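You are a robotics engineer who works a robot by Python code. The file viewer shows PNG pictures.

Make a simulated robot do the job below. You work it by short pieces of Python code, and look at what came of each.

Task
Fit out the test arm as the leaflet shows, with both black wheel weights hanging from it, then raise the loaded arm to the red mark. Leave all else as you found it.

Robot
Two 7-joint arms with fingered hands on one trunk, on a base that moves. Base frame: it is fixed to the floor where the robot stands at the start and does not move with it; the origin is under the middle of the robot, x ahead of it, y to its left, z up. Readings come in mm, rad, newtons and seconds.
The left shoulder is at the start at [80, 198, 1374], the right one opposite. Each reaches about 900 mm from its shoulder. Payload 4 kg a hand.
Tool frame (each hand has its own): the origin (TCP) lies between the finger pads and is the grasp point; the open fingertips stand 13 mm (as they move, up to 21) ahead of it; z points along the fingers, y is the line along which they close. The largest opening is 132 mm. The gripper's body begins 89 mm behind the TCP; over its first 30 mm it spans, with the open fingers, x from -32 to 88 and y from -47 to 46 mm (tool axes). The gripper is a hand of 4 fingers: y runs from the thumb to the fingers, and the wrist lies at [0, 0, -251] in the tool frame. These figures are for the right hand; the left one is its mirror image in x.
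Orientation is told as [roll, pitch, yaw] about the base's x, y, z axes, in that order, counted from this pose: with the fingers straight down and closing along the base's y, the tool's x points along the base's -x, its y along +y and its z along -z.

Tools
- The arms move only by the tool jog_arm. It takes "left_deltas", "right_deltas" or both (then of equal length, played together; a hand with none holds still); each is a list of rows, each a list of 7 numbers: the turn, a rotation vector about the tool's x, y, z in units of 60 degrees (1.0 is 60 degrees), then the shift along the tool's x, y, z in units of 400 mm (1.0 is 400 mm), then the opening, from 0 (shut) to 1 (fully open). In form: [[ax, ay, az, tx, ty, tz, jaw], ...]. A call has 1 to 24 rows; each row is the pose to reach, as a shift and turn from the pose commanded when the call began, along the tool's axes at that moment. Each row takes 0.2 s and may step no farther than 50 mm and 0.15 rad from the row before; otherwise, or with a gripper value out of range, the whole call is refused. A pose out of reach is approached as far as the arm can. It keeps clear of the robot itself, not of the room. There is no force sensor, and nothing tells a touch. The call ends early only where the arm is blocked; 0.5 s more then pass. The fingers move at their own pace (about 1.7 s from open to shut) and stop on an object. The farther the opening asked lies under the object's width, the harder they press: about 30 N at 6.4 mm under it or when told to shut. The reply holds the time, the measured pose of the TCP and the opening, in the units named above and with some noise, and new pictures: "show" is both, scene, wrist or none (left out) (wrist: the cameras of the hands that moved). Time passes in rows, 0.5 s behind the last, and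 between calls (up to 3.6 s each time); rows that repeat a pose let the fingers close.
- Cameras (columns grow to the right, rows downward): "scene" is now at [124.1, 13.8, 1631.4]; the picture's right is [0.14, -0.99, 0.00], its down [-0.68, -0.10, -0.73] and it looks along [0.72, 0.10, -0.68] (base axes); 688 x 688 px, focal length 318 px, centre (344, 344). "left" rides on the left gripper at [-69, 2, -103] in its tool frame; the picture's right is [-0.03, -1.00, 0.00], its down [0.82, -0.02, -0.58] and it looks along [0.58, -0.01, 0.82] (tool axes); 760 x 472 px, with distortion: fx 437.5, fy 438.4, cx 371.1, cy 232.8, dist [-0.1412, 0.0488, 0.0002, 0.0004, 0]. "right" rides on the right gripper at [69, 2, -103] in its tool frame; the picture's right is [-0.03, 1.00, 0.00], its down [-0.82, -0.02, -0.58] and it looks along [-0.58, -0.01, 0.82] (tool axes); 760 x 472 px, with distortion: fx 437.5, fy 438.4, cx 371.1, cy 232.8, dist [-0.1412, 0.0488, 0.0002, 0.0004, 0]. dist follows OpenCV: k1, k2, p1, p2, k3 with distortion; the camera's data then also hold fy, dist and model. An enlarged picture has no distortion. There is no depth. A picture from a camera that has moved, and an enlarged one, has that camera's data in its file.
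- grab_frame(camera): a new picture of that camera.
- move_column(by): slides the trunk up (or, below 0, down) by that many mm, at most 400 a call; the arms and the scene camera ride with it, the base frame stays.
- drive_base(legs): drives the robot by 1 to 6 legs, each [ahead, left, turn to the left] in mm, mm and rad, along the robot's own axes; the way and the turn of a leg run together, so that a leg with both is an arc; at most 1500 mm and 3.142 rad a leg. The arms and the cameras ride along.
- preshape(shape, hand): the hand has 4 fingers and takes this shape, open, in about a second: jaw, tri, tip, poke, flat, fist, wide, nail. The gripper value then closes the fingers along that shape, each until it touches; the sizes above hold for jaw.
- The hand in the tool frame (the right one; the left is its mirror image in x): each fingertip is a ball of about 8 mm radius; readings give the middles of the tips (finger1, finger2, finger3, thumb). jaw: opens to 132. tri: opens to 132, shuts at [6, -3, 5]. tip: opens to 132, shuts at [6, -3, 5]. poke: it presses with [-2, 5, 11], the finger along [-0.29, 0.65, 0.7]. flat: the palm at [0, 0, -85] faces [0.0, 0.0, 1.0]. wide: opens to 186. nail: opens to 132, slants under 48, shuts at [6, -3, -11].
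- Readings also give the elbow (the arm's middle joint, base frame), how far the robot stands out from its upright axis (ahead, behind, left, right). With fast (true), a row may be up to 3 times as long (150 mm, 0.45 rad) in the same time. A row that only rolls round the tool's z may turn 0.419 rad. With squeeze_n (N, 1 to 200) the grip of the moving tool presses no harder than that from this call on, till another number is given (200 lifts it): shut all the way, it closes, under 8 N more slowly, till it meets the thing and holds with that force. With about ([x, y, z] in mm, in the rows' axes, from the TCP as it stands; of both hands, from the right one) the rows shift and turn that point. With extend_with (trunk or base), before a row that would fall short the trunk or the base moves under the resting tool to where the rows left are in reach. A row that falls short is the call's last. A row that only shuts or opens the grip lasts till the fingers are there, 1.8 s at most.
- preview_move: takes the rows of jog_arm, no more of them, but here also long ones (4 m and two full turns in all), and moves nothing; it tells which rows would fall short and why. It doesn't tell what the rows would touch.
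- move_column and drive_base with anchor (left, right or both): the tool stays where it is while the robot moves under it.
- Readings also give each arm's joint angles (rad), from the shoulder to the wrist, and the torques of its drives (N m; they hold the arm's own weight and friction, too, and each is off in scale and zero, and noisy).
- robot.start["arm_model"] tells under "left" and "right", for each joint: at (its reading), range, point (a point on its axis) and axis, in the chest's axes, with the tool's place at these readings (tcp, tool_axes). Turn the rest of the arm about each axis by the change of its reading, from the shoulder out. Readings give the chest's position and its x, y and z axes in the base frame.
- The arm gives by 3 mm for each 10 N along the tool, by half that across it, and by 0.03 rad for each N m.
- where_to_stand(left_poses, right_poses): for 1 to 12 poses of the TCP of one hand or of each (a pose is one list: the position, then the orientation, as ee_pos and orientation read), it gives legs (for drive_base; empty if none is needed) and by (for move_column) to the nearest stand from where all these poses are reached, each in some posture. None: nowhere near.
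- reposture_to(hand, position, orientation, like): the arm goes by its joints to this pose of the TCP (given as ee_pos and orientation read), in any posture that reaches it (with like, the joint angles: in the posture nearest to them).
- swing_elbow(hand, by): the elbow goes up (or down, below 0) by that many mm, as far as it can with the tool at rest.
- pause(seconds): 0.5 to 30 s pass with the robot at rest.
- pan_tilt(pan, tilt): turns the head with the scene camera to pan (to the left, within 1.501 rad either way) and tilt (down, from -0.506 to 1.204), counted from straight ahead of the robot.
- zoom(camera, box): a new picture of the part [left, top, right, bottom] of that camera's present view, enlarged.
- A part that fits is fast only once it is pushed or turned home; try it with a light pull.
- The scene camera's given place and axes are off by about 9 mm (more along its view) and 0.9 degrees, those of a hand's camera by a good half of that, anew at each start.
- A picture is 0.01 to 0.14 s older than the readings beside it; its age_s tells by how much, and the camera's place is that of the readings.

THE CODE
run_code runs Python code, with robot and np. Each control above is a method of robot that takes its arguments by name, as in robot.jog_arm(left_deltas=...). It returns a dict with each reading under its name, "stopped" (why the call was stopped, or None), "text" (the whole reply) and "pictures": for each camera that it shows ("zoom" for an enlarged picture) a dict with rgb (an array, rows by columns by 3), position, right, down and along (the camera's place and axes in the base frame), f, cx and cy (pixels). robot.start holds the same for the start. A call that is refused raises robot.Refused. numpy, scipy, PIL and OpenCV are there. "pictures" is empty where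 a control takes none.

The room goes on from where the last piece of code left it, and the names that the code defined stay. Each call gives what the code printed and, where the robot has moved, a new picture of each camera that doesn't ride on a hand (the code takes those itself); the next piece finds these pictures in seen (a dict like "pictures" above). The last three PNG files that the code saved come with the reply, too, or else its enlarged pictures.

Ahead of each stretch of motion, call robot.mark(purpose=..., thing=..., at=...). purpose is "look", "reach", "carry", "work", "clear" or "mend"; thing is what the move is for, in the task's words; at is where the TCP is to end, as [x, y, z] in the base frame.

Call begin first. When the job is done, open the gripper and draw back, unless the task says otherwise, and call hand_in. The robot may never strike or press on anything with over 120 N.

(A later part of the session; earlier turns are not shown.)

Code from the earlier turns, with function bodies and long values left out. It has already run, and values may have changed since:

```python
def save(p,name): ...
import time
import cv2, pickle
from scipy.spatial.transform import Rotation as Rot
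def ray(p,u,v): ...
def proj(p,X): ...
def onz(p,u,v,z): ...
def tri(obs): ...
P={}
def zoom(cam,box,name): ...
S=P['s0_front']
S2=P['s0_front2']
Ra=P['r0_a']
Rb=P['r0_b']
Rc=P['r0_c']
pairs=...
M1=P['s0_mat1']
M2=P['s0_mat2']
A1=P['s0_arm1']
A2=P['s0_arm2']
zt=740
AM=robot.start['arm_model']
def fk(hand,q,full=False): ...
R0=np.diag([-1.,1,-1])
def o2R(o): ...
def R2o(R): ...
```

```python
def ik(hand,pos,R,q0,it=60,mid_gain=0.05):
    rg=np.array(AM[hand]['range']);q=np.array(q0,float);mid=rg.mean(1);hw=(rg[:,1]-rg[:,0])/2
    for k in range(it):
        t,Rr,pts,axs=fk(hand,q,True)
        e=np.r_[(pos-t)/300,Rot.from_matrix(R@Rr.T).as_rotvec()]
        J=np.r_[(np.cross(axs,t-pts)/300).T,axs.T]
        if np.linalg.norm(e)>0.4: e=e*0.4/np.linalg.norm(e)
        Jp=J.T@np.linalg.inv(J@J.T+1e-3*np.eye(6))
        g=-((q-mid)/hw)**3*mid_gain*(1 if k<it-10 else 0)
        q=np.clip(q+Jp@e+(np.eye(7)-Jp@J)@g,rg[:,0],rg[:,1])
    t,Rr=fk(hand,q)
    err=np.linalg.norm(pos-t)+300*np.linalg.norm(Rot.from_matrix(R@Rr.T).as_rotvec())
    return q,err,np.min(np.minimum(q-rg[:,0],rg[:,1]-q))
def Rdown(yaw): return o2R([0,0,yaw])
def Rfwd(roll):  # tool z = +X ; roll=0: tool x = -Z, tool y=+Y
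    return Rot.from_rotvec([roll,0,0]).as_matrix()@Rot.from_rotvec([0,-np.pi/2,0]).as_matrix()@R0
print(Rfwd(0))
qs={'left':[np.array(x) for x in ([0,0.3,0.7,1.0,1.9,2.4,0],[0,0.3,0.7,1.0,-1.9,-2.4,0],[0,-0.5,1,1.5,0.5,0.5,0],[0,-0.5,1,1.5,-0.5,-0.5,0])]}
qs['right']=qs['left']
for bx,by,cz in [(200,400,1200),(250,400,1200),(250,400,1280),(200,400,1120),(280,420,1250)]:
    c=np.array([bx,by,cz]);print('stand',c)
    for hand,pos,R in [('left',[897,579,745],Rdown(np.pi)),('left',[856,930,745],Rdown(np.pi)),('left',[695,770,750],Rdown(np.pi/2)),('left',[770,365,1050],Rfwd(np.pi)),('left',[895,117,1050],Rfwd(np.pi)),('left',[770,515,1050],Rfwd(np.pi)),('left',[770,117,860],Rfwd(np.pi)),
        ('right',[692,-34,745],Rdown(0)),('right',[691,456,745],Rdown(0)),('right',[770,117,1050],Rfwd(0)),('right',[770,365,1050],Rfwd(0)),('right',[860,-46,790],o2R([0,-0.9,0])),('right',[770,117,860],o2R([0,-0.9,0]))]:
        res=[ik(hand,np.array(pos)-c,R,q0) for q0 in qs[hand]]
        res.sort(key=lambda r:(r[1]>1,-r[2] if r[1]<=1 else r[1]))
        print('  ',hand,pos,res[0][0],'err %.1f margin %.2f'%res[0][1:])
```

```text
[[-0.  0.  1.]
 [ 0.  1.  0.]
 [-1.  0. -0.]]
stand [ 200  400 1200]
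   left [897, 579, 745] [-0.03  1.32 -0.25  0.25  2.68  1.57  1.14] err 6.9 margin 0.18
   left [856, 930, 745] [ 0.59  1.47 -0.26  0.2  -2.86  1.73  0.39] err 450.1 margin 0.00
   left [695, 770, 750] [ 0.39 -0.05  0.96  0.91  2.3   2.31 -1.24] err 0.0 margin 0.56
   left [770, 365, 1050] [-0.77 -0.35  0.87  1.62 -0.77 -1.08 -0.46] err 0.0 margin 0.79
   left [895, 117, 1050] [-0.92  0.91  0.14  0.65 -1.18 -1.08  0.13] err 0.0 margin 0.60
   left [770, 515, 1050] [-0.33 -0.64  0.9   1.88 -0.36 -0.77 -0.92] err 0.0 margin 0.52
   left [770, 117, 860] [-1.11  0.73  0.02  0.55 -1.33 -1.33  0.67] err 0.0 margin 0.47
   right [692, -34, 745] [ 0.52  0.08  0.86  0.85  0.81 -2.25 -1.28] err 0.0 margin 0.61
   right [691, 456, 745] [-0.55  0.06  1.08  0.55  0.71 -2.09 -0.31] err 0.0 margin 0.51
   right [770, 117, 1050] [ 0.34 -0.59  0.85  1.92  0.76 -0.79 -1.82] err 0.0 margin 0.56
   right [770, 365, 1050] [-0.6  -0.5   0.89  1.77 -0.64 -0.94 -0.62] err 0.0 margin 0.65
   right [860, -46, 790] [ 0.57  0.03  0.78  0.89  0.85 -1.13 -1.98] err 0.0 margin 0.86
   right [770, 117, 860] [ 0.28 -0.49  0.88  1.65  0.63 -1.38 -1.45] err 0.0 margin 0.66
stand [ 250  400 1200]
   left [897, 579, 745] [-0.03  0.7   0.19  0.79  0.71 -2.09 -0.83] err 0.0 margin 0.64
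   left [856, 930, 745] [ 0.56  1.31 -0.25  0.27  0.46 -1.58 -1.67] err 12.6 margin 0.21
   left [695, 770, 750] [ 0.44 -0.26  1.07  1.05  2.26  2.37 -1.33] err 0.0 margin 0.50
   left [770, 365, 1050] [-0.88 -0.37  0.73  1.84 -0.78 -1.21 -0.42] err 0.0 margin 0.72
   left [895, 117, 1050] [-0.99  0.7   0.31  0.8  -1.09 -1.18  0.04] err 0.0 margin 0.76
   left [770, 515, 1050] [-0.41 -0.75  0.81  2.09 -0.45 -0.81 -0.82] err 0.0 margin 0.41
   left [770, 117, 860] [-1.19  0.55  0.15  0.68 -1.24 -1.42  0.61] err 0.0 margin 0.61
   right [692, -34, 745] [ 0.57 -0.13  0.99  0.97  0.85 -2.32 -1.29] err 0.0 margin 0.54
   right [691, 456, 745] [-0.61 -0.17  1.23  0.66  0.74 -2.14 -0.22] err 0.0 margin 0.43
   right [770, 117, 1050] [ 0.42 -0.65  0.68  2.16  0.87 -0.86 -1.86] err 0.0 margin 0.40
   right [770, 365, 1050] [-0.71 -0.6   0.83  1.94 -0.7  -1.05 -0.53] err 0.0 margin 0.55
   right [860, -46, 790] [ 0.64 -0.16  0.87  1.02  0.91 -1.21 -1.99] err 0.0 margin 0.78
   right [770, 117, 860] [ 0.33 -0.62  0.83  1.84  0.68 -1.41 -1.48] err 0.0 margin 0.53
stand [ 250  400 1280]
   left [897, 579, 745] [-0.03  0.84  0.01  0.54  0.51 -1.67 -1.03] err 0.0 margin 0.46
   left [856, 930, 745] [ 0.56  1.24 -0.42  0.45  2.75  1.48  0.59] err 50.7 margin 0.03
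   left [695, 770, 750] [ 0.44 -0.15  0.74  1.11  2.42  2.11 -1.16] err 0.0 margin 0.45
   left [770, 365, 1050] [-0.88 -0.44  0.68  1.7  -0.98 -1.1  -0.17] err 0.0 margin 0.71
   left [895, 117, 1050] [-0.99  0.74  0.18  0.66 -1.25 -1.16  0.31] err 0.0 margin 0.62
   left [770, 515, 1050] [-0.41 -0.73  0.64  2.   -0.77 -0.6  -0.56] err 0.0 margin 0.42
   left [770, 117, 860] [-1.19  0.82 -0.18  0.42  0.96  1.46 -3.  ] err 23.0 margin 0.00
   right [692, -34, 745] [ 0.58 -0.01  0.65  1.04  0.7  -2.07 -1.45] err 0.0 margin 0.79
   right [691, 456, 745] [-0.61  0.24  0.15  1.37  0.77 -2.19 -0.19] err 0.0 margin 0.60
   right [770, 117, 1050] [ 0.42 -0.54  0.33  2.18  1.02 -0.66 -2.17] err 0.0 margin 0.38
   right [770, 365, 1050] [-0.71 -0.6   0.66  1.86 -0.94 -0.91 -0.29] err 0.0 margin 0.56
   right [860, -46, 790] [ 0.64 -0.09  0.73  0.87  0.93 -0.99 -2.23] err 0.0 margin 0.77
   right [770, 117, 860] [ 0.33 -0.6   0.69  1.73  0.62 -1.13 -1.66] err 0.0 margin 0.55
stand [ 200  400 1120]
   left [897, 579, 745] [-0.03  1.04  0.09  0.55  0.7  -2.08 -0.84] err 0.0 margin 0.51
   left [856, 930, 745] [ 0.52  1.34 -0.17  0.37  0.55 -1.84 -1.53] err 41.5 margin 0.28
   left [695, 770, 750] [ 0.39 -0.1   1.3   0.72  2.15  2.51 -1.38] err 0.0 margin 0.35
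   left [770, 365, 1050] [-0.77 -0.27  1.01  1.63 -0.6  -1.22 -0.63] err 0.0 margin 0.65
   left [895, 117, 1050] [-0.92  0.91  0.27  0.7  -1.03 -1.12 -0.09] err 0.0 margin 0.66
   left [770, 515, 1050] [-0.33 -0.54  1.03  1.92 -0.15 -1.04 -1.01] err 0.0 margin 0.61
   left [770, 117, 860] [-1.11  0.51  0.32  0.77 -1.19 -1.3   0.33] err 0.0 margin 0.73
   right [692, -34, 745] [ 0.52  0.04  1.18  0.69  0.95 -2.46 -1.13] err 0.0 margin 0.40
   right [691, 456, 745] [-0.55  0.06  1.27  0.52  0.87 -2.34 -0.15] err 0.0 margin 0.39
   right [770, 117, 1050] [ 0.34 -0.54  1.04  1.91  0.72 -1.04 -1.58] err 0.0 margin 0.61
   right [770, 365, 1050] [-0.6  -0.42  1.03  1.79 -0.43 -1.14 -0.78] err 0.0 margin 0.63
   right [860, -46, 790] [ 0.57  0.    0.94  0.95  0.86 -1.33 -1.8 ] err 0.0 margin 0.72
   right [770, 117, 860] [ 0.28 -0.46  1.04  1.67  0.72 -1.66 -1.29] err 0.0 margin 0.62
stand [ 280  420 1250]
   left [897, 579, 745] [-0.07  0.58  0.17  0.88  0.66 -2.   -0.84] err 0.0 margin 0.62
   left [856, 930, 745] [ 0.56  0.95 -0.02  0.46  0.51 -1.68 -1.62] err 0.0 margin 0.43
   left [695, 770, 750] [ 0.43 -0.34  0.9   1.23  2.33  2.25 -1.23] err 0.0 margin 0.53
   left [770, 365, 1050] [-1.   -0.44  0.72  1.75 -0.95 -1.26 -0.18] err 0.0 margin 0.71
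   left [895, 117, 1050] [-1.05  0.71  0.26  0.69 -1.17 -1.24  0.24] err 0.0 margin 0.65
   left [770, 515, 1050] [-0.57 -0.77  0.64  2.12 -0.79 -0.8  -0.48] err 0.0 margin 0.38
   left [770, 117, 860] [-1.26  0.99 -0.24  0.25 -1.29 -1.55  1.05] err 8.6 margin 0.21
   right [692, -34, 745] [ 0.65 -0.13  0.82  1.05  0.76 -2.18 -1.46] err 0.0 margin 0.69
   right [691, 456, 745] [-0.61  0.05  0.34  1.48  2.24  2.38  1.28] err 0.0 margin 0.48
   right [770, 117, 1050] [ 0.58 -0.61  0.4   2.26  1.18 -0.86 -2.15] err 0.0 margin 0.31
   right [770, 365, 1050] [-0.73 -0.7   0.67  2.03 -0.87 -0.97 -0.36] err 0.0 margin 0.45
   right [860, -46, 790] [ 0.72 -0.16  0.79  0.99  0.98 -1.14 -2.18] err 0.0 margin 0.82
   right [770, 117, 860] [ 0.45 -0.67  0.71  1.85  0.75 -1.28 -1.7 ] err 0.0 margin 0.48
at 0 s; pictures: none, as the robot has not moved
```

```python
L=[]
for i in range(8):
    r=robot.grab_frame(camera='right')
    p=r['pictures']['right']
    L.append(np.r_[p['position'],np.array(p['along'])*1000])
print(r.keys());print(r['text'])
print(np.array(L))
def path_ik(hand,c,poses,q0,n=12,verbose=True):
    q=np.array(q0,float);t,R=fk(hand,q);t=t+c
    for pos,Rt in poses:
        rv=Rot.from_matrix(Rt@R.T).as_rotvec();mm=9;me=0
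        for s in np.linspace(0,1,n+1)[1:]:
            q,e,m=ik(hand,t+(np.array(pos)-t)*s-c,Rot.from_rotvec(rv*s).as_matrix()@R,q,it=25)
            mm=min(mm,m);me=max(me,e)
        t=np.array(pos,float);R=Rt
        if verbose: print('  ',hand,pos,q,'maxerr %.1f minmargin %.2f'%(me,mm))
    return q
c=np.array([280,430,1215.])
for yaw,roll in [(0,0),(-np.pi/2,-np.pi/2),(np.pi/2,np.pi/2)]:
    print(yaw,roll)
    path_ik('left',c,[([880,579,850],Rdown(yaw)),([897,579,745],Rdown(yaw)),([800,579,850],Rdown(yaw)),([770,365,1050],Rfwd(roll)),([890,365,1050],Rfwd(roll)),([770,117,1050],Rfwd(roll)),([890,117,1050],Rfwd(roll)),([770,117,860],Rfwd(roll)),([856,930,745],Rdown(yaw)),([770,515,1050],Rfwd(roll))],robot.start['left_joint angles'])
    path_ik('right',c,[([691,456,850],Rdown(yaw)),([691,456,745],Rdown(yaw)),([770,117,1050],Rfwd(roll)),([890,117,1050],Rfwd(roll)),([692,-34,745],Rdown(yaw)),([770,365,1050],Rfwd(roll)),([770,117,860],Rfwd(roll))],robot.start['right_joint angles'])
```

```text
dict_keys(['stopped', 'text', 'taken', 'pictures'])
taken
[[ 566.7  -39.  1229.2  577.2  -15.1 -816.5]
 [ 566.7  -39.  1229.2  577.2  -15.1 -816.5]
 [ 566.7  -39.  1229.2  577.2  -15.1 -816.5]
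 [ 566.7  -39.  1229.2  577.2  -15.1 -816.5]
 [ 566.7  -39.  1229.2  577.2  -15.1 -816.5]
 [ 566.7  -39.  1229.2  577.2  -15.1 -816.5]
 [ 566.7  -39.  1229.2  577.2  -15.1 -816.5]
 [ 566.7  -39.  1229.2  577.2  -15.1 -816.5]]
0 0
   left [880, 579, 850] [-0.09  0.29  1.06  0.48  2.28  2.33 -2.34] maxerr 4.2 minmargin 0.00
   left [897, 579, 745] [-0.09  0.44  0.58  0.63  2.46  2.03 -2.16] maxerr 0.0 minmargin 0.40
   left [800, 579, 850] [-0.11 -0.15  1.42  0.65  2.18  2.47 -2.42] maxerr 0.0 minmargin 0.24
   left [770, 365, 1050] [-1.02 -0.34  0.68  1.82  1.53  1.32 -1.03] maxerr 0.0 minmargin 0.23
   left [890, 365, 1050] [-0.75 -0.12  0.69  1.52  1.79  1.04 -0.98] maxerr 0.0 minmargin 0.77
   left [770, 117, 1050] [-1.27  0.46  0.5   0.9   1.22  1.52 -0.75] maxerr 0.0 minmargin 0.60
   left [890, 117, 1050] [-1.07  0.75  0.25  0.75  1.32  1.27 -0.55] maxerr 0.0 minmargin 0.62
   left [770, 117, 860] [-1.27  0.8  -0.05  0.47  1.02  1.53 -0.08] maxerr 0.0 minmargin 0.40
   left [856, 930, 745] [ 0.55  0.75  0.32  0.46  2.55  1.86 -2.71] maxerr 0.0 minmargin 0.20
   left [770, 515, 1050] [-0.61 -0.63  0.55  2.25  1.99  0.96 -1.12] maxerr 0.0 minmargin 0.00
   right [691, 456, 850] [-0.59 -0.34  1.4   0.93  2.02  2.67  1.04] maxerr 0.0 minmargin 0.15
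   right [691, 456, 745] [-0.59 -0.25  0.97  1.11  2.29  2.32  1.31] maxerr 0.0 minmargin 0.22
   right [770, 117, 1050] [ 0.8  -0.5   0.23  2.57  2.86  1.33  0.59] maxerr 470.5 minmargin 0.00
   right [890, 117, 1050] [0.4  0.   0.03 2.32 2.86 1.01 0.93] maxerr 428.2 minmargin 0.00
   right [692, -34, 745] [ 0.67  0.07  0.47  1.39  2.15  2.51 -0.09] maxerr 253.8 minmargin 0.00
   right [770, 365, 1050] [-0.69 -0.53  0.47  2.26  1.91  1.05  2.01] maxerr 0.0 minmargin 0.07
   right [770, 117, 860] [ 0.62 -0.98  1.03  1.32  2.03 -0.75  3.  ] maxerr 87.9 minmargin 0.00
-1.5707963267948966 -1.5707963267948966
   left [880, 579, 850] [-0.06  0.35  1.42  0.03  2.55  2.   -3.  ] maxerr 304.2 minmargin 0.00
   left [897, 579, 745] [-0.07  0.47  1.01  0.03  2.67  1.68 -3.  ] maxerr 297.3 minmargin 0.00
   left [800, 579, 850] [-0.17 -0.35  1.66  0.03  2.34  2.05 -3.  ] maxerr 404.8 minmargin 0.00
   left [770, 365, 1050] [-1.02 -0.14  0.34  2.03  1.55  1.35  0.45] maxerr 358.2 minmargin 0.00
   left [890, 365, 1050] [-0.75 -0.03  0.53  1.64  1.81  1.06  0.54] maxerr 0.0 minmargin 0.57
   left [770, 117, 1050] [-1.27  0.51  0.37  1.01  1.23  1.52  0.79] maxerr 0.0 minmargin 0.60
   left [890, 117, 1050] [-1.07  0.76  0.22  0.77  1.32  1.27  1.01] maxerr 0.0 minmargin 0.62
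   left [770, 117, 860] [-1.27  0.8  -0.06  0.48  1.02  1.53  1.49] maxerr 0.0 minmargin 0.39
   left [856, 930, 745] [ 0.55  0.77  0.23  0.56  0.61 -1.9   0.06] maxerr 0.0 minmargin 0.09
   left [770, 515, 1050] [-0.6  -0.32  0.04  2.53 -0.55 -1.03  3.  ] maxerr 306.4 minmargin 0.00
   right [691, 456, 850] [-0.59 -0.27  1.26  1.07  1.86  2.84  2.46] maxerr 0.0 minmargin 0.02
   right [691, 456, 745] [-0.59 -0.02  0.49  1.48  2.11  2.56  2.7 ] maxerr 0.0 minmargin 0.04
   right [770, 117, 1050] [ 0.76 -0.66  0.49  2.54  2.86  1.24 -0.93] maxerr 444.0 minmargin 0.00
   right [890, 117, 1050] [ 0.4   0.    0.03  2.32  2.86  1.01 -0.64] maxerr 424.6 minmargin 0.00
   right [692, -34, 745] [0.67 0.06 0.49 1.38 2.16 2.5  1.49] maxerr 115.7 minmargin 0.00
   right [770, 365, 1050] [-0.69 -0.68  0.69  2.13  1.88  1.01  0.52] maxerr 0.0 minmargin 0.41
   right [770, 117, 860] [ 0.62 -0.66  0.44  1.75  1.82 -0.72  1.67] maxerr 67.5 minmargin 0.00
1.5707963267948966 1.5707963267948966
   left [880, 579, 850] [-0.09  0.32  0.91  0.66  2.2   2.45 -0.85] maxerr 2.3 minmargin 0.00
   left [897, 579, 745] [-0.09  0.48  0.45  0.76  2.43  2.09 -0.62] maxerr 0.0 minmargin 0.43
   left [800, 579, 850] [-0.11 -0.12  1.3   0.78  2.1   2.57 -0.93] maxerr 0.0 minmargin 0.29
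   left [770, 365, 1050] [-1.02 -0.66  1.21  1.45  1.47  1.26 -2.41] maxerr 0.0 minmargin 0.20
   left [890, 365, 1050] [-0.75 -0.37  1.19  1.12  1.69  0.96 -2.35] maxerr 0.0 minmargin 0.46
   left [770, 117, 1050] [-1.27  0.36  0.83  0.56  1.19  1.51 -2.2 ] maxerr 0.0 minmargin 0.46
   left [890, 117, 1050] [-1.07  0.7   0.42  0.58  1.29  1.26 -2.07] maxerr 0.0 minmargin 0.54
   left [770, 117, 860] [-1.27  0.79 -0.04  0.46  1.02  1.53 -1.65] maxerr 0.0 minmargin 0.42
   left [856, 930, 745] [ 0.55  0.79  0.16  0.62  2.52  1.92 -1.17] maxerr 0.0 minmargin 0.34
   left [770, 515, 1050] [-0.61 -0.92  0.95  2.01  1.91  0.87 -2.51] maxerr 0.0 minmargin 0.23
   right [691, 456, 850] [-0.59 -0.35  1.44  0.89  2.06  2.62 -0.49] maxerr 0.0 minmargin 0.17
   right [691, 456, 745] [-0.59 -0.26  1.01  1.08  2.3   2.3  -0.25] maxerr 0.0 minmargin 0.25
   right [770, 117, 1050] [ 0.81 -0.52  0.25  2.57  2.86  1.34  2.16] maxerr 648.8 minmargin 0.00
   right [890, 117, 1050] [0.4  0.   0.02 2.32 2.86 1.01 2.5 ] maxerr 428.5 minmargin 0.00
   right [692, -34, 745] [ 0.67 -0.18  1.04  0.91  2.35  2.23 -1.47] maxerr 580.1 minmargin 0.00
   right [770, 365, 1050] [-0.69 -0.18 -0.13  2.57  1.95  1.1   3.  ] maxerr 571.3 minmargin 0.00
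   right [770, 117, 860] [ 0.54 -1.15  1.66  0.58  2.5  -0.78  3.  ] maxerr 509.2 minmargin 0.00
at 0 s; pictures: none, as the robot has not moved
```

```python
sc=robot.start['pictures']['scene']
for n,u,v in [('shelf leg',560,515),('shelf back',541,440),('scale fl',408,531),('foot R',379,518),('foot L',177,482),('foot L2',148,478),('base front',345,628)]:
    print(n,onz(sc,u,v,0 if n!='base front' else 250))
def Rhead(head,roll,pitch=0):
    return Rot.from_euler('z',head).as_matrix()@Rot.from_euler('y',pitch).as_matrix()@Rfwd(roll)
for roll in [np.pi/2,-np.pi/2]:
    R=Rhead(0.35,roll);print(roll,R[:,0],R[:,2])
c=np.array([280,430,1215.])
for pos in [[640,-60,1030],[660,-40,1030]]:
  for roll in [-np.pi/2]:
    for q0 in ([0.8,-0.3,0.6,1.7,1.2,-1.8,0],):
        q,e,m=ik('right',np.array(pos)-c,Rhead(0.3,roll),q0,it=100);print(pos,q,e,m)
        t,R,pts,ax=fk('right',q,True);print(pts+c)
qpark=q
for yaw,roll in [(0,0),(np.pi,np.pi),(-np.pi/2,-np.pi/2),(np.pi/2,np.pi/2)]:
    print(yaw,roll)
    path_ik('right',c,[([692,20,850],Rdown(yaw)),([692,-34,745],Rdown(yaw)),([770,117,1050],Rfwd(roll)),([890,117,1050],Rfwd(roll)),([692,-34,745],Rdown(yaw)),([770,365,1050],Rfwd(roll)),([770,117,860],Rfwd(roll))],qpark)
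```

```text
shelf leg [ 810.   -928.72    0.  ]
shelf back [1213.47 -959.82    0.  ]
scale fl [ 638.29 -211.2     0.  ]
foot R [674.74 -75.46   0.  ]
foot L [698.75 960.03   0.  ]
foot L2 [ 696.87 1119.27    0.  ]
base front [244.11  27.27 250.  ]
1.5707963267948966 [-0.34  0.94 -0.  ] [ 0.94  0.34 -0.  ]
-1.5707963267948966 [ 0.34 -0.94 -0.  ] [ 0.94  0.34 -0.  ]
[640, -60, 1030] [ 1.46 -0.45  1.21  1.14  2.39 -2.17  2.66] 1.573738751762934e-12 0.34116329730711925
[[ 357.4   231.8  1315.2 ]
 [ 357.53  231.84 1215.2 ]
 [ 349.42  305.15 1064.33]
 [ 365.71  164.55  967.15]
 [ 377.65   61.17  964.02]
 [ 399.91 -134.23 1029.96]
 [ 466.8  -113.59 1029.97]]
[660, -40, 1030] [ 1.39 -0.5   1.18  1.24  2.32 -2.08  2.63] 5.796767920482407e-13 0.3731292333045415
[[ 357.4   231.8  1315.2 ]
 [ 357.53  231.83 1215.2 ]
 [ 343.64  311.06 1067.78]
 [ 367.28  180.09  959.31]
 [ 385.71   77.62  958.9 ]
 [ 419.91 -114.23 1029.96]
 [ 486.8   -93.59 1029.97]]
0 0
   right [692, 20, 850] [ 0.75 -1.15  1.66  0.78  0.91 -1.93  3.  ] maxerr 762.0 minmargin 0.00
   right [692, -34, 745] [ 0.81 -0.69  1.66  0.03  0.71 -1.6   3.  ] maxerr 770.9 minmargin 0.00
   right [770, 117, 1050] [ 0.49 -1.15  1.39  1.97  1.56 -0.45  3.  ] maxerr 969.7 minmargin 0.00
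   right [890, 117, 1050] [ 0.42 -1.15  1.66  0.88  1.59 -0.55  3.  ] maxerr 502.3 minmargin 0.00
   right [692, -34, 745] [ 0.81 -0.75  1.66  0.1   0.72 -1.62  3.  ] maxerr 712.9 minmargin 0.00
   right [770, 365, 1050] [-0.74 -0.16 -0.09  2.54 -0.66 -1.22  3.  ] maxerr 819.1 minmargin 0.00
   right [770, 117, 860] [ 0.62 -0.98  1.03  1.32  2.03 -0.75  3.  ] maxerr 808.5 minmargin 0.00
3.141592653589793 3.141592653589793
   right [692, 20, 850] [ 0.57 -0.42  1.54  0.83  1.02 -2.55  2.03] maxerr 0.2 minmargin 0.00
   right [692, -34, 745] [ 0.67 -0.23  1.2   0.75  0.73 -2.13  1.63] maxerr 0.0 minmargin 0.14
   right [770, 117, 1050] [ 0.62 -0.67  0.61  2.21  1.17 -0.96  1.1 ] maxerr 0.0 minmargin 0.36
   right [890, 117, 1050] [ 0.39 -0.34  0.65  1.85  0.84 -0.81  1.27] maxerr 0.0 minmargin 0.39
   right [692, -34, 745] [ 0.67 -0.2   1.1   0.86  0.77 -2.2   1.67] maxerr 0.0 minmargin 0.55
   right [770, 365, 1050] [-0.69 -0.54  0.48  2.25 -0.68 -1.05  2.58] maxerr 0.0 minmargin 0.25
   right [770, 117, 860] [ 0.62 -0.48  0.09  1.95  1.76 -0.72  0.18] maxerr 0.0 minmargin 0.26
-1.5707963267948966 -1.5707963267948966
   right [692, 20, 850] [ 0.73  0.69  1.66  0.03  2.86 -2.86  3.  ] maxerr 1039.2 minmargin 0.00
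   right [692, -34, 745] [ 0.82  0.62  1.66  0.03  2.86 -2.86  3.  ] maxerr 1149.3 minmargin 0.00
   right [770, 117, 1050] [ 0.76 -0.55  0.33  2.57  2.86  1.26 -0.93] maxerr 1586.1 minmargin 0.00
   right [890, 117, 1050] [ 0.4   0.    0.03  2.32  2.86  1.01 -0.64] maxerr 427.0 minmargin 0.00
   right [692, -34, 745] [0.67 0.06 0.49 1.38 2.16 2.5  1.49] maxerr 115.7 minmargin 0.00
   right [770, 365, 1050] [-0.69 -0.68  0.69  2.13  1.88  1.01  0.52] maxerr 0.0 minmargin 0.41
   right [770, 117, 860] [ 0.62 -0.66  0.44  1.75  1.82 -0.72  1.67] maxerr 67.5 minmargin 0.00
1.5707963267948966 1.5707963267948966
   right [692, 20, 850] [ 0.59 -0.59  1.66  0.53  0.89 -2.3   3.  ] maxerr 261.4 minmargin 0.00
   right [692, -34, 745] [ 0.67 -0.29  1.59  0.23  0.59 -1.85  3.  ] maxerr 232.4 minmargin 0.00
   right [770, 117, 1050] [ 0.63 -1.15  1.66  0.76  1.98 -0.78  3.  ] maxerr 661.4 minmargin 0.00
   right [890, 117, 1050] [ 0.54 -1.15  1.66  0.38  2.19 -0.97  3.  ] maxerr 744.9 minmargin 0.00
   right [692, -34, 745] [ 0.67 -0.29  1.6   0.22  0.58 -1.85  3.  ] maxerr 711.0 minmargin 0.00
   right [770, 365, 1050] [-0.69 -0.18 -0.13  2.57  1.95  1.1   3.  ] maxerr 1046.7 minmargin 0.00
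   right [770, 117, 860] [ 0.54 -1.15  1.66  0.58  2.5  -0.78  3.  ] maxerr 509.2 minmargin 0.00
at 0 s; pictures: none, as the robot has not moved
```

```python
ST=dict(robot.start)   # latest readings
def upd(r):
    for k,v in r.items():
        if k not in('pictures','text'): ST[k]=v
    if r.get('stopped'): print('STOPPED:',r['stopped'])
    return r
def snapstate():
    return {k:(np.array(v) if isinstance(v,(list,np.ndarray)) else v) for k,v in ST.items() if k not in('pictures','text','arm_model')}
def hires(cam,box,s,name,dosave=False):
    W,H=(688,688) if cam=='scene' else (760,472)
    tw,th=W/s,H/s
    l,t,rr,b=box
    nx=max(1,int(np.ceil((rr-l)/tw-1e-6)));ny=max(1,int(np.ceil((b-t)/th-1e-6)))
    xs=np.linspace(l,max(l,rr-tw),nx);ys=np.linspace(t,max(t,b-th),ny)
    tiles=[]
    for y in ys:
        for x in xs:
            x=min(max(x,0),W-tw);y=min(max(y,0),H-th)
            tiles.append(robot.zoom(camera=cam,box=[float(x),float(y),float(x+tw),float(y+th)])['pictures']['zoom'])
    f=tiles[0]['f']
    ex=np.array([[-p['cx']/p['f'],-p['cy']/p['f'],(p['rgb'].shape[1]-p['cx'])/p['f'],(p['rgb'].shape[0]-p['cy'])/p['f']] for p in tiles])
    x0,y0=ex[:,0].min(),ex[:,1].min();x1,y1=ex[:,2].max(),ex[:,3].max()
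    Wm,Hm=int(round((x1-x0)*f)),int(round((y1-y0)*f));cx,cy=-x0*f,-y0*f
    img=np.zeros((Hm,Wm,3),np.uint8)
    for p in tiles:
        k=f/p['f'];M=np.array([[k,0,cx-k*p['cx']+0.5*k-0.5],[0,k,cy-k*p['cy']+0.5*k-0.5]])
        w=cv2.warpAffine(p['rgb'],M,(Wm,Hm),flags=cv2.INTER_CUBIC,borderMode=cv2.BORDER_REPLICATE)
        m=cv2.warpAffine(np.ones(p['rgb'].shape[:2],np.uint8),M,(Wm,Hm),flags=cv2.INTER_NEAREST)>0
        img[m]=w[m]
    q={k:v for k,v in tiles[0].items() if k!='rgb'};q.update(rgb=img,f=f,cx=cx,cy=cy,cam=cam,st=snapstate())
    P[name]=q
    if dosave: save(q,name+'.png')
    return q
t0=time.time()
q=hires('scene',[75,240,535,470],6,'S0',True);print(q['rgb'].shape,time.time()-t0)
q=hires('right',[190,0,760,472],3,'R0',True);print(q['rgb'].shape,{k:v for k,v in q.items() if k not in('rgb','st')})
```

```text
(1380, 2759, 3) 13.413657665252686
(1448, 1736, 3) {'position': array([ 566.7,  -39. , 1229.2]), 'right': array([ 0.02,  1.  , -0.  ]), 'down': array([ 0.82, -0.02,  0.58]), 'along': array([ 0.58, -0.02, -0.82]), 'f': 1206.7, 'cx': np.float64(543.5820677035682), 'cy': np.float64(714.7253652058433), 'age_s': 0.102, 'cam': 'right'}
at 0 s; pictures: R0.png
```

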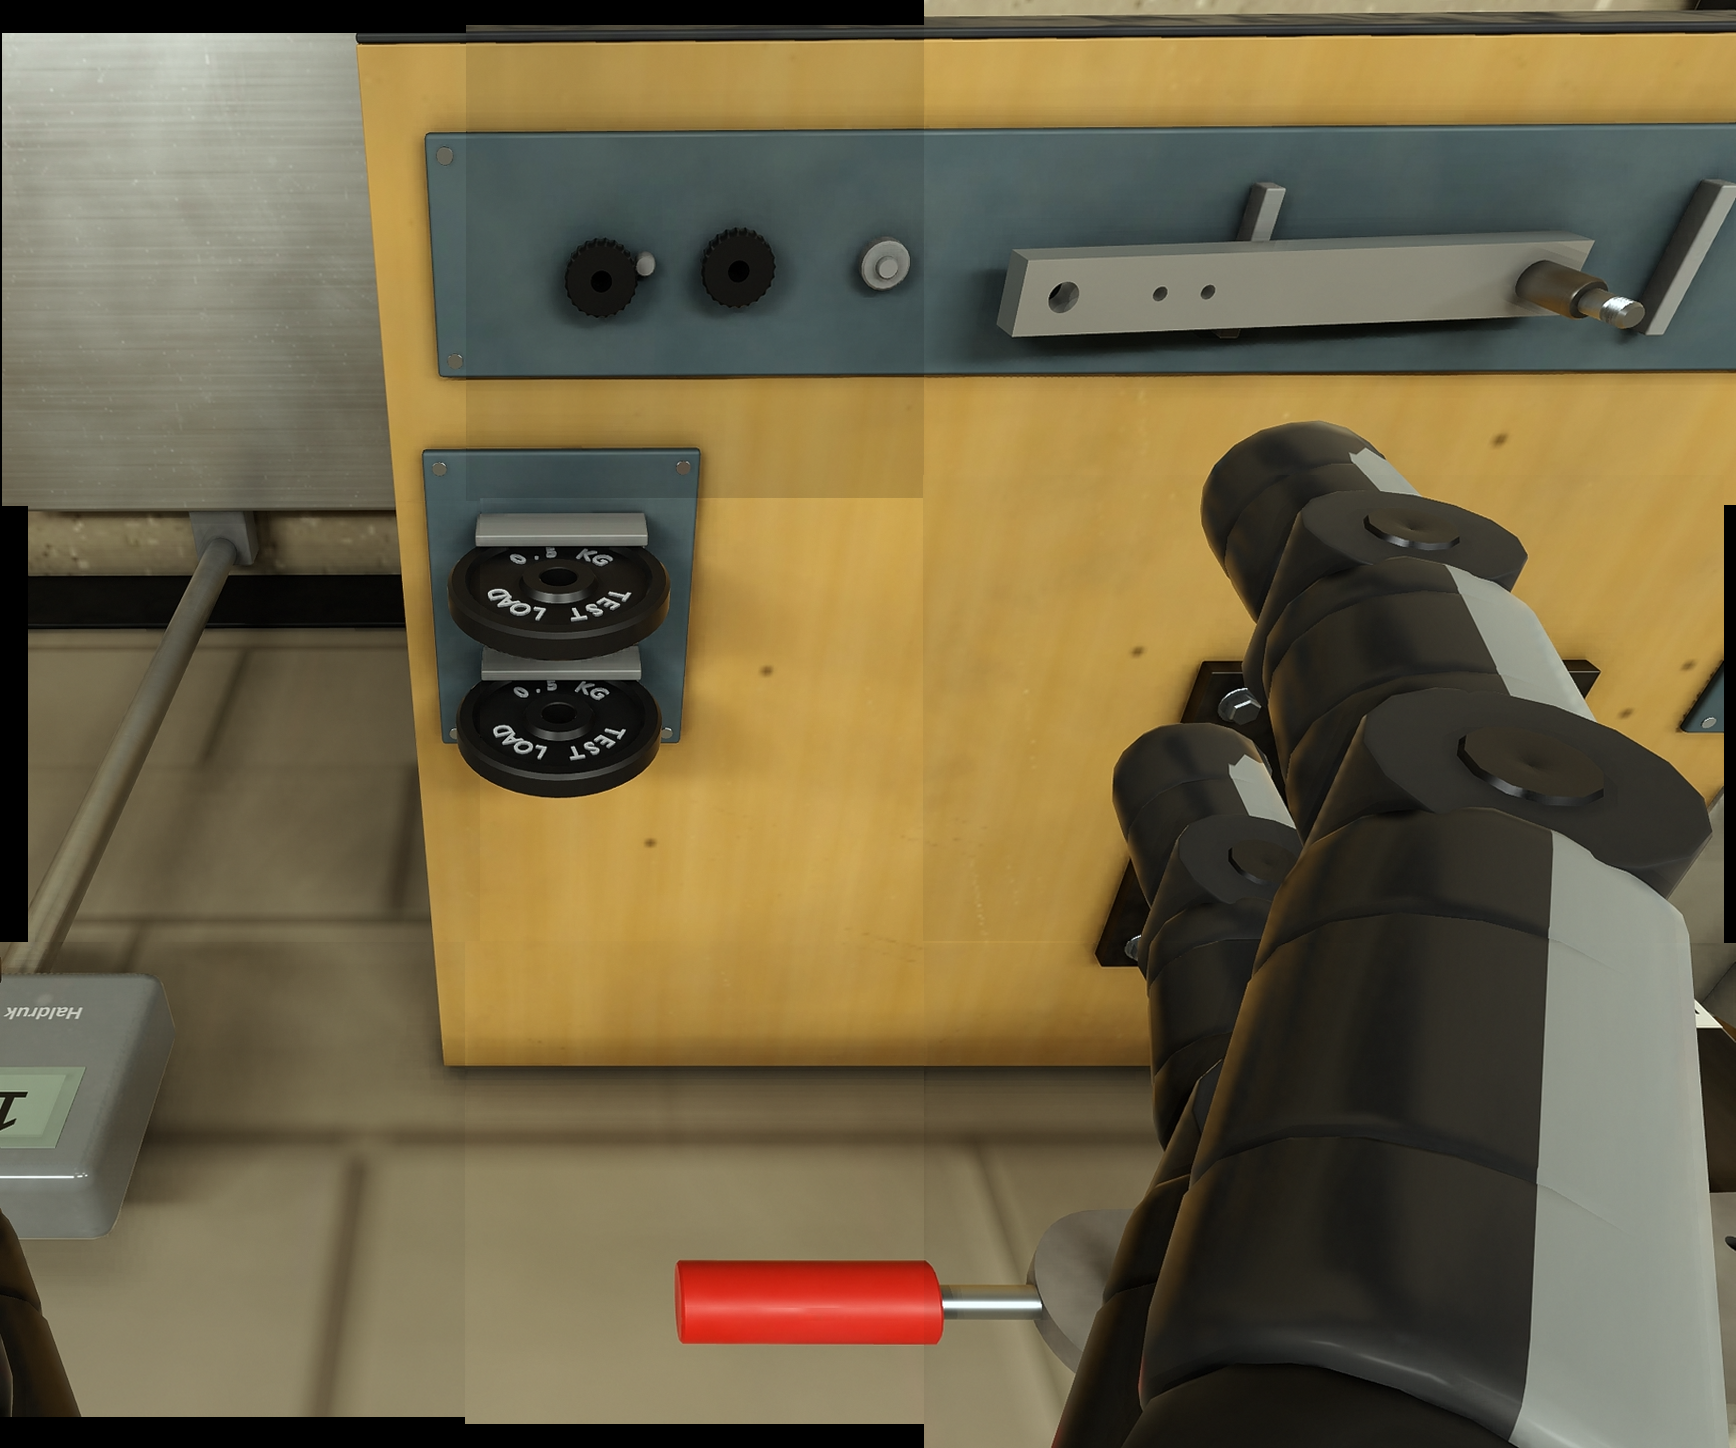

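```python
Rp=Rhead(0.3,-np.pi/2)
robot.mark(purpose='clear',thing='right arm drawn back before driving to the test arm',at=[380,-470,1190])
try:
    r=upd(robot.reposture_to(hand='right',position=[380,-470,1190],orientation=[float(a) for a in R2o(Rp)],like=[1.39,-0.5,1.18,1.24,2.32,-2.08,2.63]))
    print(r['text'])
except robot.Refused as e: print('refused',e)
```

```text
refused it found no way there; nothing moved
at 0 s; pictures: scene
```

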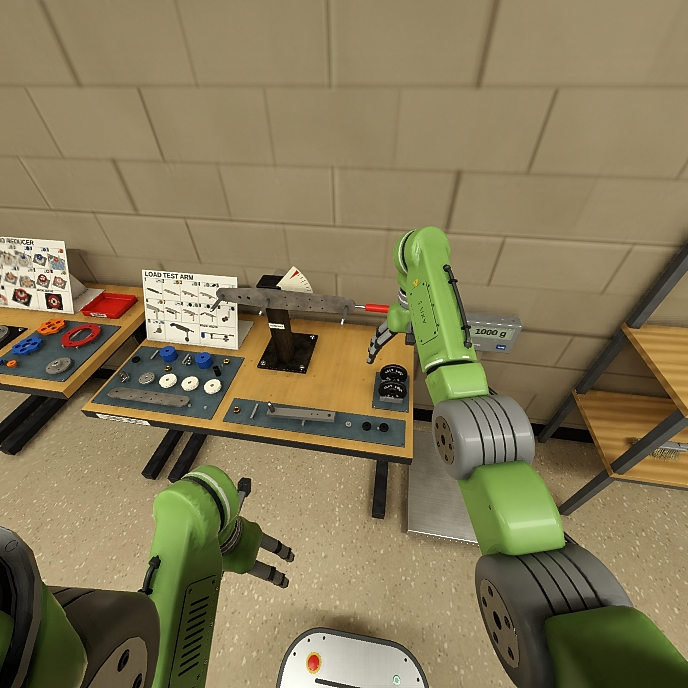

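```python
def jdev(hand,q0,q1):
    a=fk(hand,q0)[0];b=fk(hand,q1)[0];d=0;zmin=1e9;xm=-1e9
    for s in np.linspace(0,1,41):
        p=fk(hand,np.array(q0)*(1-s)+np.array(q1)*s)[0]
        u=np.clip((p-a)@(b-a)/((b-a)@(b-a)+1e-9),0,1);d=max(d,np.linalg.norm(p-a-u*(b-a)));zmin=min(zmin,p[2]);xm=max(xm,p[0])
    return d,min(a[2],b[2])-zmin,xm
q0=np.array(ST['right_joint angles'])
print(jdev('right',q0,qpark))
c=np.array([280,430,1215.])
for pos,head in [([700,-60,1030],0),([680,-60,1050],0.15),([700,-100,1050],0),([720,-20,1050],0),([700,-60,1100],0),([700,-60,1150],0),([700,-100,1150],-0.2)]:
  for roll in [-np.pi/2,-2.2,np.pi]:
    q,e,m=ik('right',np.array(pos)-c,Rhead(head,roll),[0.8,-0.3,0.6,1.7,1.2,-1.5,1.5],it=100)
    print(pos,head,'%.2f'%roll,q,'%.1f %.2f'%(e,m),np.array(jdev('right',q0,q)))
```

```text
(np.float64(346.1631675692261), np.float64(12.90187935710054), np.float64(732.110096425032))
[700, -60, 1030] 0 -1.57 [ 1.27 -0.52  0.93  1.62  1.89 -1.55  2.49] 0.0 0.51 [273.16  15.16 713.91]
[700, -60, 1030] 0 -2.20 [ 1.27 -0.41  0.73  1.75  1.88 -1.56  1.93] 0.0 0.60 [279.18  13.41 718.35]
[700, -60, 1030] 0 3.14 [ 1.27 -0.31  0.56  1.86  1.87 -1.57  1.03] 0.0 0.60 [283.91  12.46 721.89]
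[680, -60, 1050] 0.15 -1.57 [ 1.35 -0.46  1.05  1.45  2.11 -1.82  2.61] 0.0 0.39 [308.24  11.2  724.97]
[680, -60, 1050] 0.15 -2.20 [ 1.35 -0.34  0.84  1.6   2.11 -1.83  2.05] 0.0 0.52 [314.05   9.81 729.71]
[680, -60, 1050] 0.15 3.14 [ 1.35 -0.22  0.63  1.74  2.11 -1.83  1.16] 0.0 0.52 [319.44   8.65 734.13]
[700, -100, 1050] 0 -1.57 [ 1.3  -0.42  1.02  1.44  1.92 -1.59  2.53] 0.0 0.47 [268.96  10.9  718.29]
[700, -100, 1050] 0 -2.20 [ 1.3  -0.3   0.81  1.6   1.91 -1.6   1.97] 0.0 0.56 [275.27   9.49 722.98]
[700, -100, 1050] 0 3.14 [ 1.3  -0.19  0.6   1.74  1.9  -1.61  1.08] 0.0 0.56 [280.86   8.39 727.18]
[720, -20, 1050] 0 -1.57 [ 1.16 -0.61  0.94  1.76  1.77 -1.44  2.54] 0.0 0.46 [257.68  15.13 711.13]
[720, -20, 1050] 0 -2.20 [ 1.16 -0.5   0.77  1.87  1.75 -1.45  1.97] 0.0 0.65 [263.15  13.29 715.53]
[720, -20, 1050] 0 3.14 [ 1.16 -0.4   0.62  1.97  1.74 -1.47  1.08] 0.0 0.60 [267.58  12.17 719.05]
[700, -60, 1100] 0 -1.57 [ 1.27 -0.53  1.12  1.61  1.86 -1.58  2.69] 0.0 0.31 [268.14   7.98 716.73]
[700, -60, 1100] 0 -2.20 [ 1.27 -0.42  0.94  1.74  1.85 -1.6   2.13] 0.0 0.60 [273.29   6.67 721.3 ]
[700, -60, 1100] 0 3.14 [ 1.27 -0.3   0.76  1.86  1.84 -1.61  1.25] 0.0 0.60 [278.39   5.68 725.69]
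[700, -60, 1150] 0 -1.57 [ 1.27 -0.5   1.24  1.59  1.84 -1.62  2.83] 0.0 0.17 [267.63   4.24 719.72]
[700, -60, 1150] 0 -2.20 [ 1.27 -0.39  1.07  1.7   1.84 -1.63  2.27] 0.0 0.59 [271.93   3.01 724.25]
[700, -60, 1150] 0 3.14 [ 1.27 -0.26  0.88  1.83  1.83 -1.65  1.4 ] 0.0 0.60 [276.71   2.24 728.97]
[700, -100, 1150] -0.2 -1.57 [ 1.24 -0.53  1.24  1.62  1.59 -1.42  2.81] 0.0 0.19 [240.91   4.46 710.63]
[700, -100, 1150] -0.2 -2.20 [ 1.24 -0.41  1.07  1.74  1.58 -1.45  2.25] 0.0 0.59 [245.62   3.14 715.24]
[700, -100, 1150] -0.2 3.14 [ 1.24 -0.28  0.88  1.86  1.57 -1.48  1.39] 0.0 0.63 [251.02   2.3  720.02]
at 0 s; pictures: none, as the robot has not moved
```

```python
c0=np.array([3,0.8,1374.3])
qp,e,m=ik('right',np.array([680,-60,1040])-c,Rhead(0.15,-np.pi/2),[1.3,-0.4,1.0,1.5,2.1,-1.8,2.6],it=100);print(qp,e,m)
for pos,head,roll,pit in [([540,-330,1200],-0.4,0,0),([520,-400,1200],-0.5,0,0),([520,-400,1200],-0.5,-np.pi/2,0),([500,-420,1220],-0.6,-np.pi/2,-0.2),([500,-420,1220],-0.6,-0.7,-0.2),([520,-420,1250],-0.5,-0.7,-0.4),([520,-420,1250],-0.5,-np.pi/2,-0.4)]:
    q=path_ik('right',c0,[(pos,Rhead(head,roll,pit))],q0)
    print(np.array(jdev('right',q,qp)))
```

```text
[ 1.35 -0.47  1.06  1.42  2.11 -1.82  2.58] 3.10310637675572e-13 0.4256121516035569
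   right [540, -330, 1200] [ 0.15 -0.49  0.49  2.16  2.53  0.74  1.72] maxerr 0.0 minmargin 0.20
[162.61   0.   537.  ]
   right [520, -400, 1200] [ 0.36 -0.47  0.48  2.16  2.71  0.71  1.59] maxerr 0.0 minmargin 0.15
[170.22   0.   517.  ]
   right [520, -400, 1200] [ 0.36 -0.6   0.68  2.04  2.71  0.65  0.06] maxerr 0.0 minmargin 0.15
[167.96   0.   517.  ]
   right [500, -420, 1220] [ 0.37 -0.66  0.7   1.96  2.25  0.37  0.63] maxerr 0.0 minmargin 0.18
[104.42   0.   497.  ]
   right [500, -420, 1220] [ 0.37 -0.56  0.53  2.07  2.33  0.4   1.4 ] maxerr 0.0 minmargin 0.19
[112.69   0.   497.  ]
   right [520, -420, 1250] [ 0.44 -0.41  0.42  2.01  2.27  0.08  1.68] maxerr 0.0 minmargin 0.20
[ 70.79   0.   517.  ]
   right [520, -420, 1250] [ 0.44 -0.48  0.54  1.94  1.95  0.07  1.14] maxerr 0.0 minmargin 0.19
[ 44.37   0.   517.  ]
at 0 s; pictures: none, as the robot has not moved
```

```python
from scipy.spatial.transform import Slerp
CMD={}
def meas(h): return np.array(ST[h+'_ee_pos'],float),o2R(ST[h+'_orientation'])
def resync(h,jaw=None):
    p,R=meas(h);CMD[h]=[p,R,CMD[h][2] if (jaw is None and h in CMD) else (1.0 if jaw is None else jaw)]
resync('left');resync('right')
def dense(h,wps,blend):
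    # wps: (pos,R,jaw) ; None keeps the previous value. corners are rounded by `blend` mm
    K=[tuple(CMD[h])]
    for w in wps:
        w=list(w)+[None]*(3-len(w))
        K.append((K[-1][0] if w[0] is None else np.array(w[0],float),K[-1][1] if w[1] is None else w[1],K[-1][2] if w[2] is None else w[2]))
    def lerp(a,b,s):
        return (a[0]+(b[0]-a[0])*s,Rot.from_rotvec(Rot.from_matrix(b[1]@a[1].T).as_rotvec()*s).as_matrix()@a[1],a[2]+(b[2]-a[2])*s)
    out=[];cur=K[0]
    for i in range(1,len(K)):
        if i<len(K)-1 and blend>0:
            l0=np.linalg.norm(K[i][0]-K[i-1][0])+1e-6;l1=np.linalg.norm(K[i+1][0]-K[i][0])+1e-6
            a=lerp(K[i],K[i-1],min(0.45,blend/l0));b=lerp(K[i],K[i+1],min(0.45,blend/l1))
            out+=[lerp(cur,a,s) for s in np.linspace(0,1,30,endpoint=False)]
            out+=[lerp(lerp(a,K[i],s),lerp(K[i],b,s),s) for s in np.linspace(0,1,20,endpoint=False)]
            cur=b
        else:
            out+=[lerp(cur,K[i],s) for s in np.linspace(0,1,30,endpoint=False)];cur=K[i]
    out.append(K[-1])
    return out,lerp
def plan(h,wps,v=42,w=0.125,blend=30,ease=True,minrows=1):
    D,lerp=dense(h,wps,blend)
    ds=[max(np.linalg.norm(b[0]-a[0])/v,np.linalg.norm(Rot.from_matrix(b[1]@a[1].T).as_rotvec())/w,1e-6) for a,b in zip(D[:-1],D[1:])]
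    s=np.r_[0,np.cumsum(ds)];L=s[-1]
    n=max(minrows,int(np.ceil(L+(1.0 if ease and L>1 else 0))))
    wt=np.ones(n)
    if ease and n>=3: wt[0]=0.5;wt[-1]=0.5
    ss=np.cumsum(wt)/wt.sum()*L
    poses=[]
    for x in ss:
        i=min(np.searchsorted(s,x-1e-9,side='right')-1,len(D)-2);i=max(i,0)
        poses.append(lerp(D[i],D[i+1],min(1,(x-s[i])/(s[i+1]-s[i]))))
    poses[-1]=D[-1]
    return poses
def torows(h,poses):
    p0,Ra,_=CMD[h]
    return [[float(x) for x in np.r_[Rot.from_matrix(Ra.T@R).as_rotvec()/(np.pi/3),Ra.T@(p-p0)/400,np.clip(j,0,1)]] for p,R,j in poses]
def report(h):
    p,R=meas(h);print(h,'t=%.1f'%ST['clock'],'pos',p,'ori',np.round(ST[h+'_orientation'],3),'grip',ST[h+'_grip_width'],'| meas-cmd',p-CMD[h][0],'mrad',1000*Rot.from_matrix(R@CMD[h][1].T).as_rotvec(),'q',np.array(ST[h+'_joint angles']))
def run(h,poses,quiet=False,**kw):
    for i in range(0,len(poses),24):
        ch=poses[i:i+24]
        r=upd(robot.jog_arm(**{h+'_deltas':torows(h,ch)},**kw))
        CMD[h]=list(ch[-1])
        if r.get('stopped') or 'short' in r['text']:
            print(r['text']);resync(h);break
    if not quiet: report(h)
    return r
def go(h,wps,v=42,w=0.125,blend=30,ease=True,minrows=1,hold=0,quiet=False,**kw):
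    poses=plan(h,wps,v,w,blend,ease,minrows);poses+=[poses[-1]]*hold
    return run(h,poses,quiet,**kw)
def prev(h,wps,**kw):
    poses=plan(h,wps,**kw);n=len(poses)
    if n>24: poses=[poses[int(i)] for i in np.linspace(0,n-1,24)]
    r=robot.preview_move(**{h+'_deltas':torows(h,poses)});print(n,'rows;',r['text'])
    return r
wM=[([510,-410,1215],Rhead(-0.5,-0.7,-0.15))]
r=prev('right',wM);print(r.keys())
```

```text
15 rows; every row is in reach
right fingertips at the last pose, as now bent (base frame): [[542.0, -377.0, 1156.0], [549.0, -355.0, 1183.0], [483.0, -447.0, 1278.0], [475.0, -470.0, 1250.0]]
dict_keys(['stopped', 'text', 'every row is in reach', 'right fingertips at the last pose, as now bent (base frame)', 'pictures'])
at 0 s; pictures: scene
```

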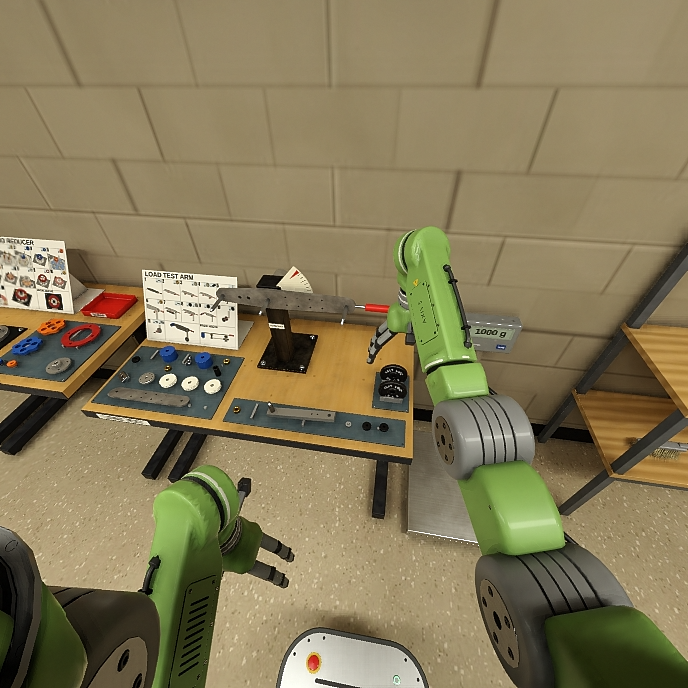

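```python
Rp=Rhead(0.15,-np.pi/2)
robot.mark(purpose='clear',thing='right arm drawn back before driving to the test arm',at=[400,-490,1200])
r=go('right',wM)
print(np.array(jdev('right',ST['right_joint angles'],qp)))
try:
    r=upd(robot.reposture_to(hand='right',position=[400,-490,1200],orientation=[float(a) for a in R2o(Rp)],like=[float(a) for a in qp]))
    CMD['right']=[np.array([400,-490,1200.]),Rp,1.0]
    print(r['text']);report('right')
except robot.Refused as e: print('refused',e)
```

```text
right t=3.5 pos [ 508.1 -409.9 1216.8] ori [-1.8  -0.86  1.25] grip 132.1 | meas-cmd [-1.9  0.1  1.8] mrad [-0.28  0.95  2.54] q [ 0.42 -0.57  0.56  2.08  2.82  0.41  0.96]
[152.62   0.   505.56]
clock: 7.2
left_ee_pos: [235.9, 211.4, 987.6]
left_orientation: [0.0, 0.0, 0.001]
left_grip_width: 131.9
left_shape: jaw
left_fingertips: [[-17.9, 74.2, 4.9], [17.8, 73.6, 4.6], [18.3, -74.1, 4.5], [-17.8, -74.4, 4.6]]
left_joint angles: [0.091, -1.133, 1.028, 2.126, 1.97, 2.726, -2.833]
left_joint torques: [-0.01, -2.09, 6.67, 3.76, -0.02, 0.02, 0.0]
left_elbow: [-52.7, 184.7, 1137.1]
right_ee_pos: [399.6, -489.9, 1199.4]
right_orientation: [-1.568, -0.004, 1.719]
right_grip_width: 132.1
right_shape: jaw
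right_fingertips: [[17.1, 73.2, 5.5], [-18.1, 74.1, 5.0], [-17.7, -74.0, 4.2], [17.9, -74.4, 5.1]]
right_joint angles: [1.358, -0.363, 0.841, 1.578, 2.115, -1.833, 2.637]
right_joint torques: [-1.85, 8.79, 13.05, 7.39, 1.52, 0.81, 0.1]
right_elbow: [92.2, -246.8, 1092.3]
trunk travel left (down, up): [-786.0, 54.0]
robot x, y, heading: [2.5, -2.1, 0.003]
stands out: [419.0, 275.0, 294.0, 602.0]
chest position: [-0.5, -1.1, 1379.8]
chest axes: [[1.0, 0.0, -0.0002], [0.0, 1.0, 0.0007], [0.0002, -0.0007, 1.0]]
head pan, tilt: [0.141, 0.752]
right t=7.2 pos [ 399.6 -489.9 1199.4] ori [-1.57 -0.    1.72] grip 132.1 | meas-cmd [-0.4  0.1 -0.6] mrad [ 3.54  3.36 -1.79] q [ 1.36 -0.36  0.84  1.58  2.12 -1.83  2.64]
at 7 s; pictures: scene
```

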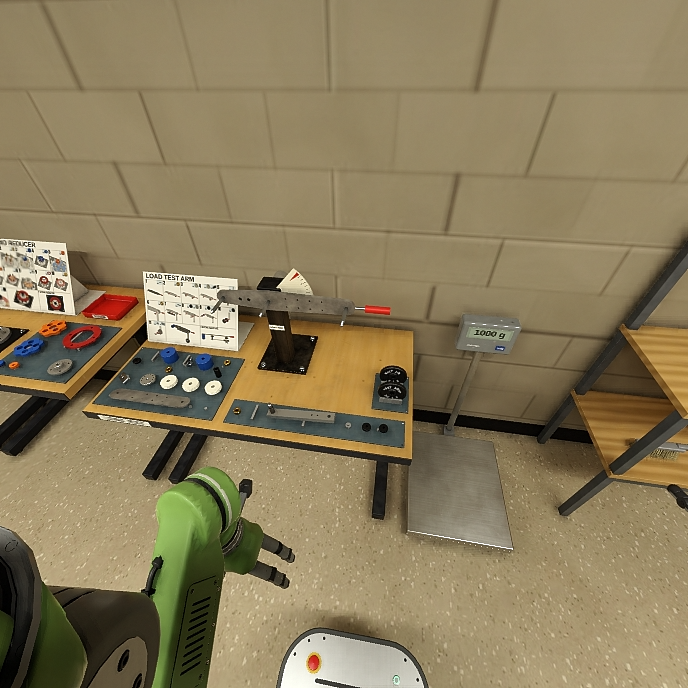

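```python
q=hires('scene',[75,240,420,470],6,'S1')
robot.mark(purpose='reach',thing='stand in front of the test arm and its parts',at=[516,641,828])
r=upd(robot.drive_base(legs=[[280,430,0]]));print(r['text'])
q=hires('scene',[115,290,690,635],6,'S2')
r=upd(robot.move_column(by=-160))
r=upd(robot.pan_tilt(pan=0.0,tilt=0.95));print(r['text'])
resync('left');resync('right')
```

```text
clock: 10.4
left_ee_pos: [509.6, 644.1, 988.0]
left_orientation: [0.002, 0.0, 0.003]
left_grip_width: 131.9
left_shape: jaw
left_fingertips: [[-17.9, 74.2, 4.9], [17.8, 73.6, 4.6], [18.3, -74.1, 4.5], [-17.8, -74.4, 4.6]]
left_joint angles: [0.091, -1.133, 1.028, 2.126, 1.97, 2.726, -2.833]
left_joint torques: [-0.39, -1.25, 6.22, 3.7, -0.14, -0.15, 0.08]
left_elbow: [222.0, 621.7, 1138.2]
right_ee_pos: [674.2, -57.1, 1198.9]
right_orientation: [-1.57, -0.005, 1.721]
right_grip_width: 132.1
right_shape: jaw
right_fingertips: [[17.1, 73.2, 5.5], [-18.1, 74.1, 5.0], [-17.7, -74.0, 4.2], [17.9, -74.4, 5.1]]
right_joint angles: [1.358, -0.363, 0.841, 1.576, 2.117, -1.833, 2.637]
right_joint torques: [-2.17, 9.51, 12.91, 7.22, 1.63, 0.68, 0.09]
right_elbow: [365.3, 189.5, 1090.2]
trunk travel left (down, up): [-790.0, 50.0]
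robot x, y, heading: [273.7, 437.0, 0.001]
stands out: [417.0, 275.0, 293.0, 605.0]
chest position: [273.9, 431.2, 1379.5]
chest axes: [[1.0, 0.0013, 0.0008], [-0.0013, 1.0, 0.0026], [-0.0008, -0.0026, 1.0]]
head pan, tilt: [0.141, 0.752]
clock: 13.0
left_ee_pos: [512.2, 646.9, 915.1]
left_orientation: [0.0, 0.002, 0.003]
left_grip_width: 131.9
left_shape: jaw
left_fingertips: [[-17.9, 74.2, 4.9], [17.8, 73.6, 4.6], [18.3, -74.1, 4.5], [-17.8, -74.4, 4.6]]
left_joint angles: [0.087, -1.127, 1.023, 2.128, 1.97, 2.726, -2.831]
left_joint torques: [0.09, -1.81, 6.47, 3.52, -0.02, 0.02, 0.05]
left_elbow: [225.4, 620.6, 1066.8]
right_ee_pos: [676.3, -54.6, 1128.3]
right_orientation: [-1.57, -0.003, 1.721]
right_grip_width: 132.1
right_shape: jaw
right_fingertips: [[17.1, 73.2, 5.5], [-18.1, 74.1, 5.0], [-17.7, -74.0, 4.2], [17.9, -74.4, 5.1]]
right_joint angles: [1.358, -0.356, 0.826, 1.587, 2.117, -1.833, 2.637]
right_joint torques: [-1.59, 9.07, 12.77, 7.3, 1.51, 0.8, 0.11]
right_elbow: [363.6, 186.5, 1016.2]
trunk travel left (down, up): [-718.0, 122.0]
robot x, y, heading: [273.8, 437.3, 0.001]
stands out: [418.0, 275.0, 294.0, 602.0]
chest position: [276.3, 433.4, 1309.5]
chest axes: [[1.0, 0.0014, -0.0002], [-0.0014, 1.0, 0.0007], [0.0002, -0.0007, 1.0]]
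head pan, tilt: [0.002, 0.949]
at 13 s; pictures: scene, 098_zoom.png, 099_zoom.png, 100_zoom.png
```

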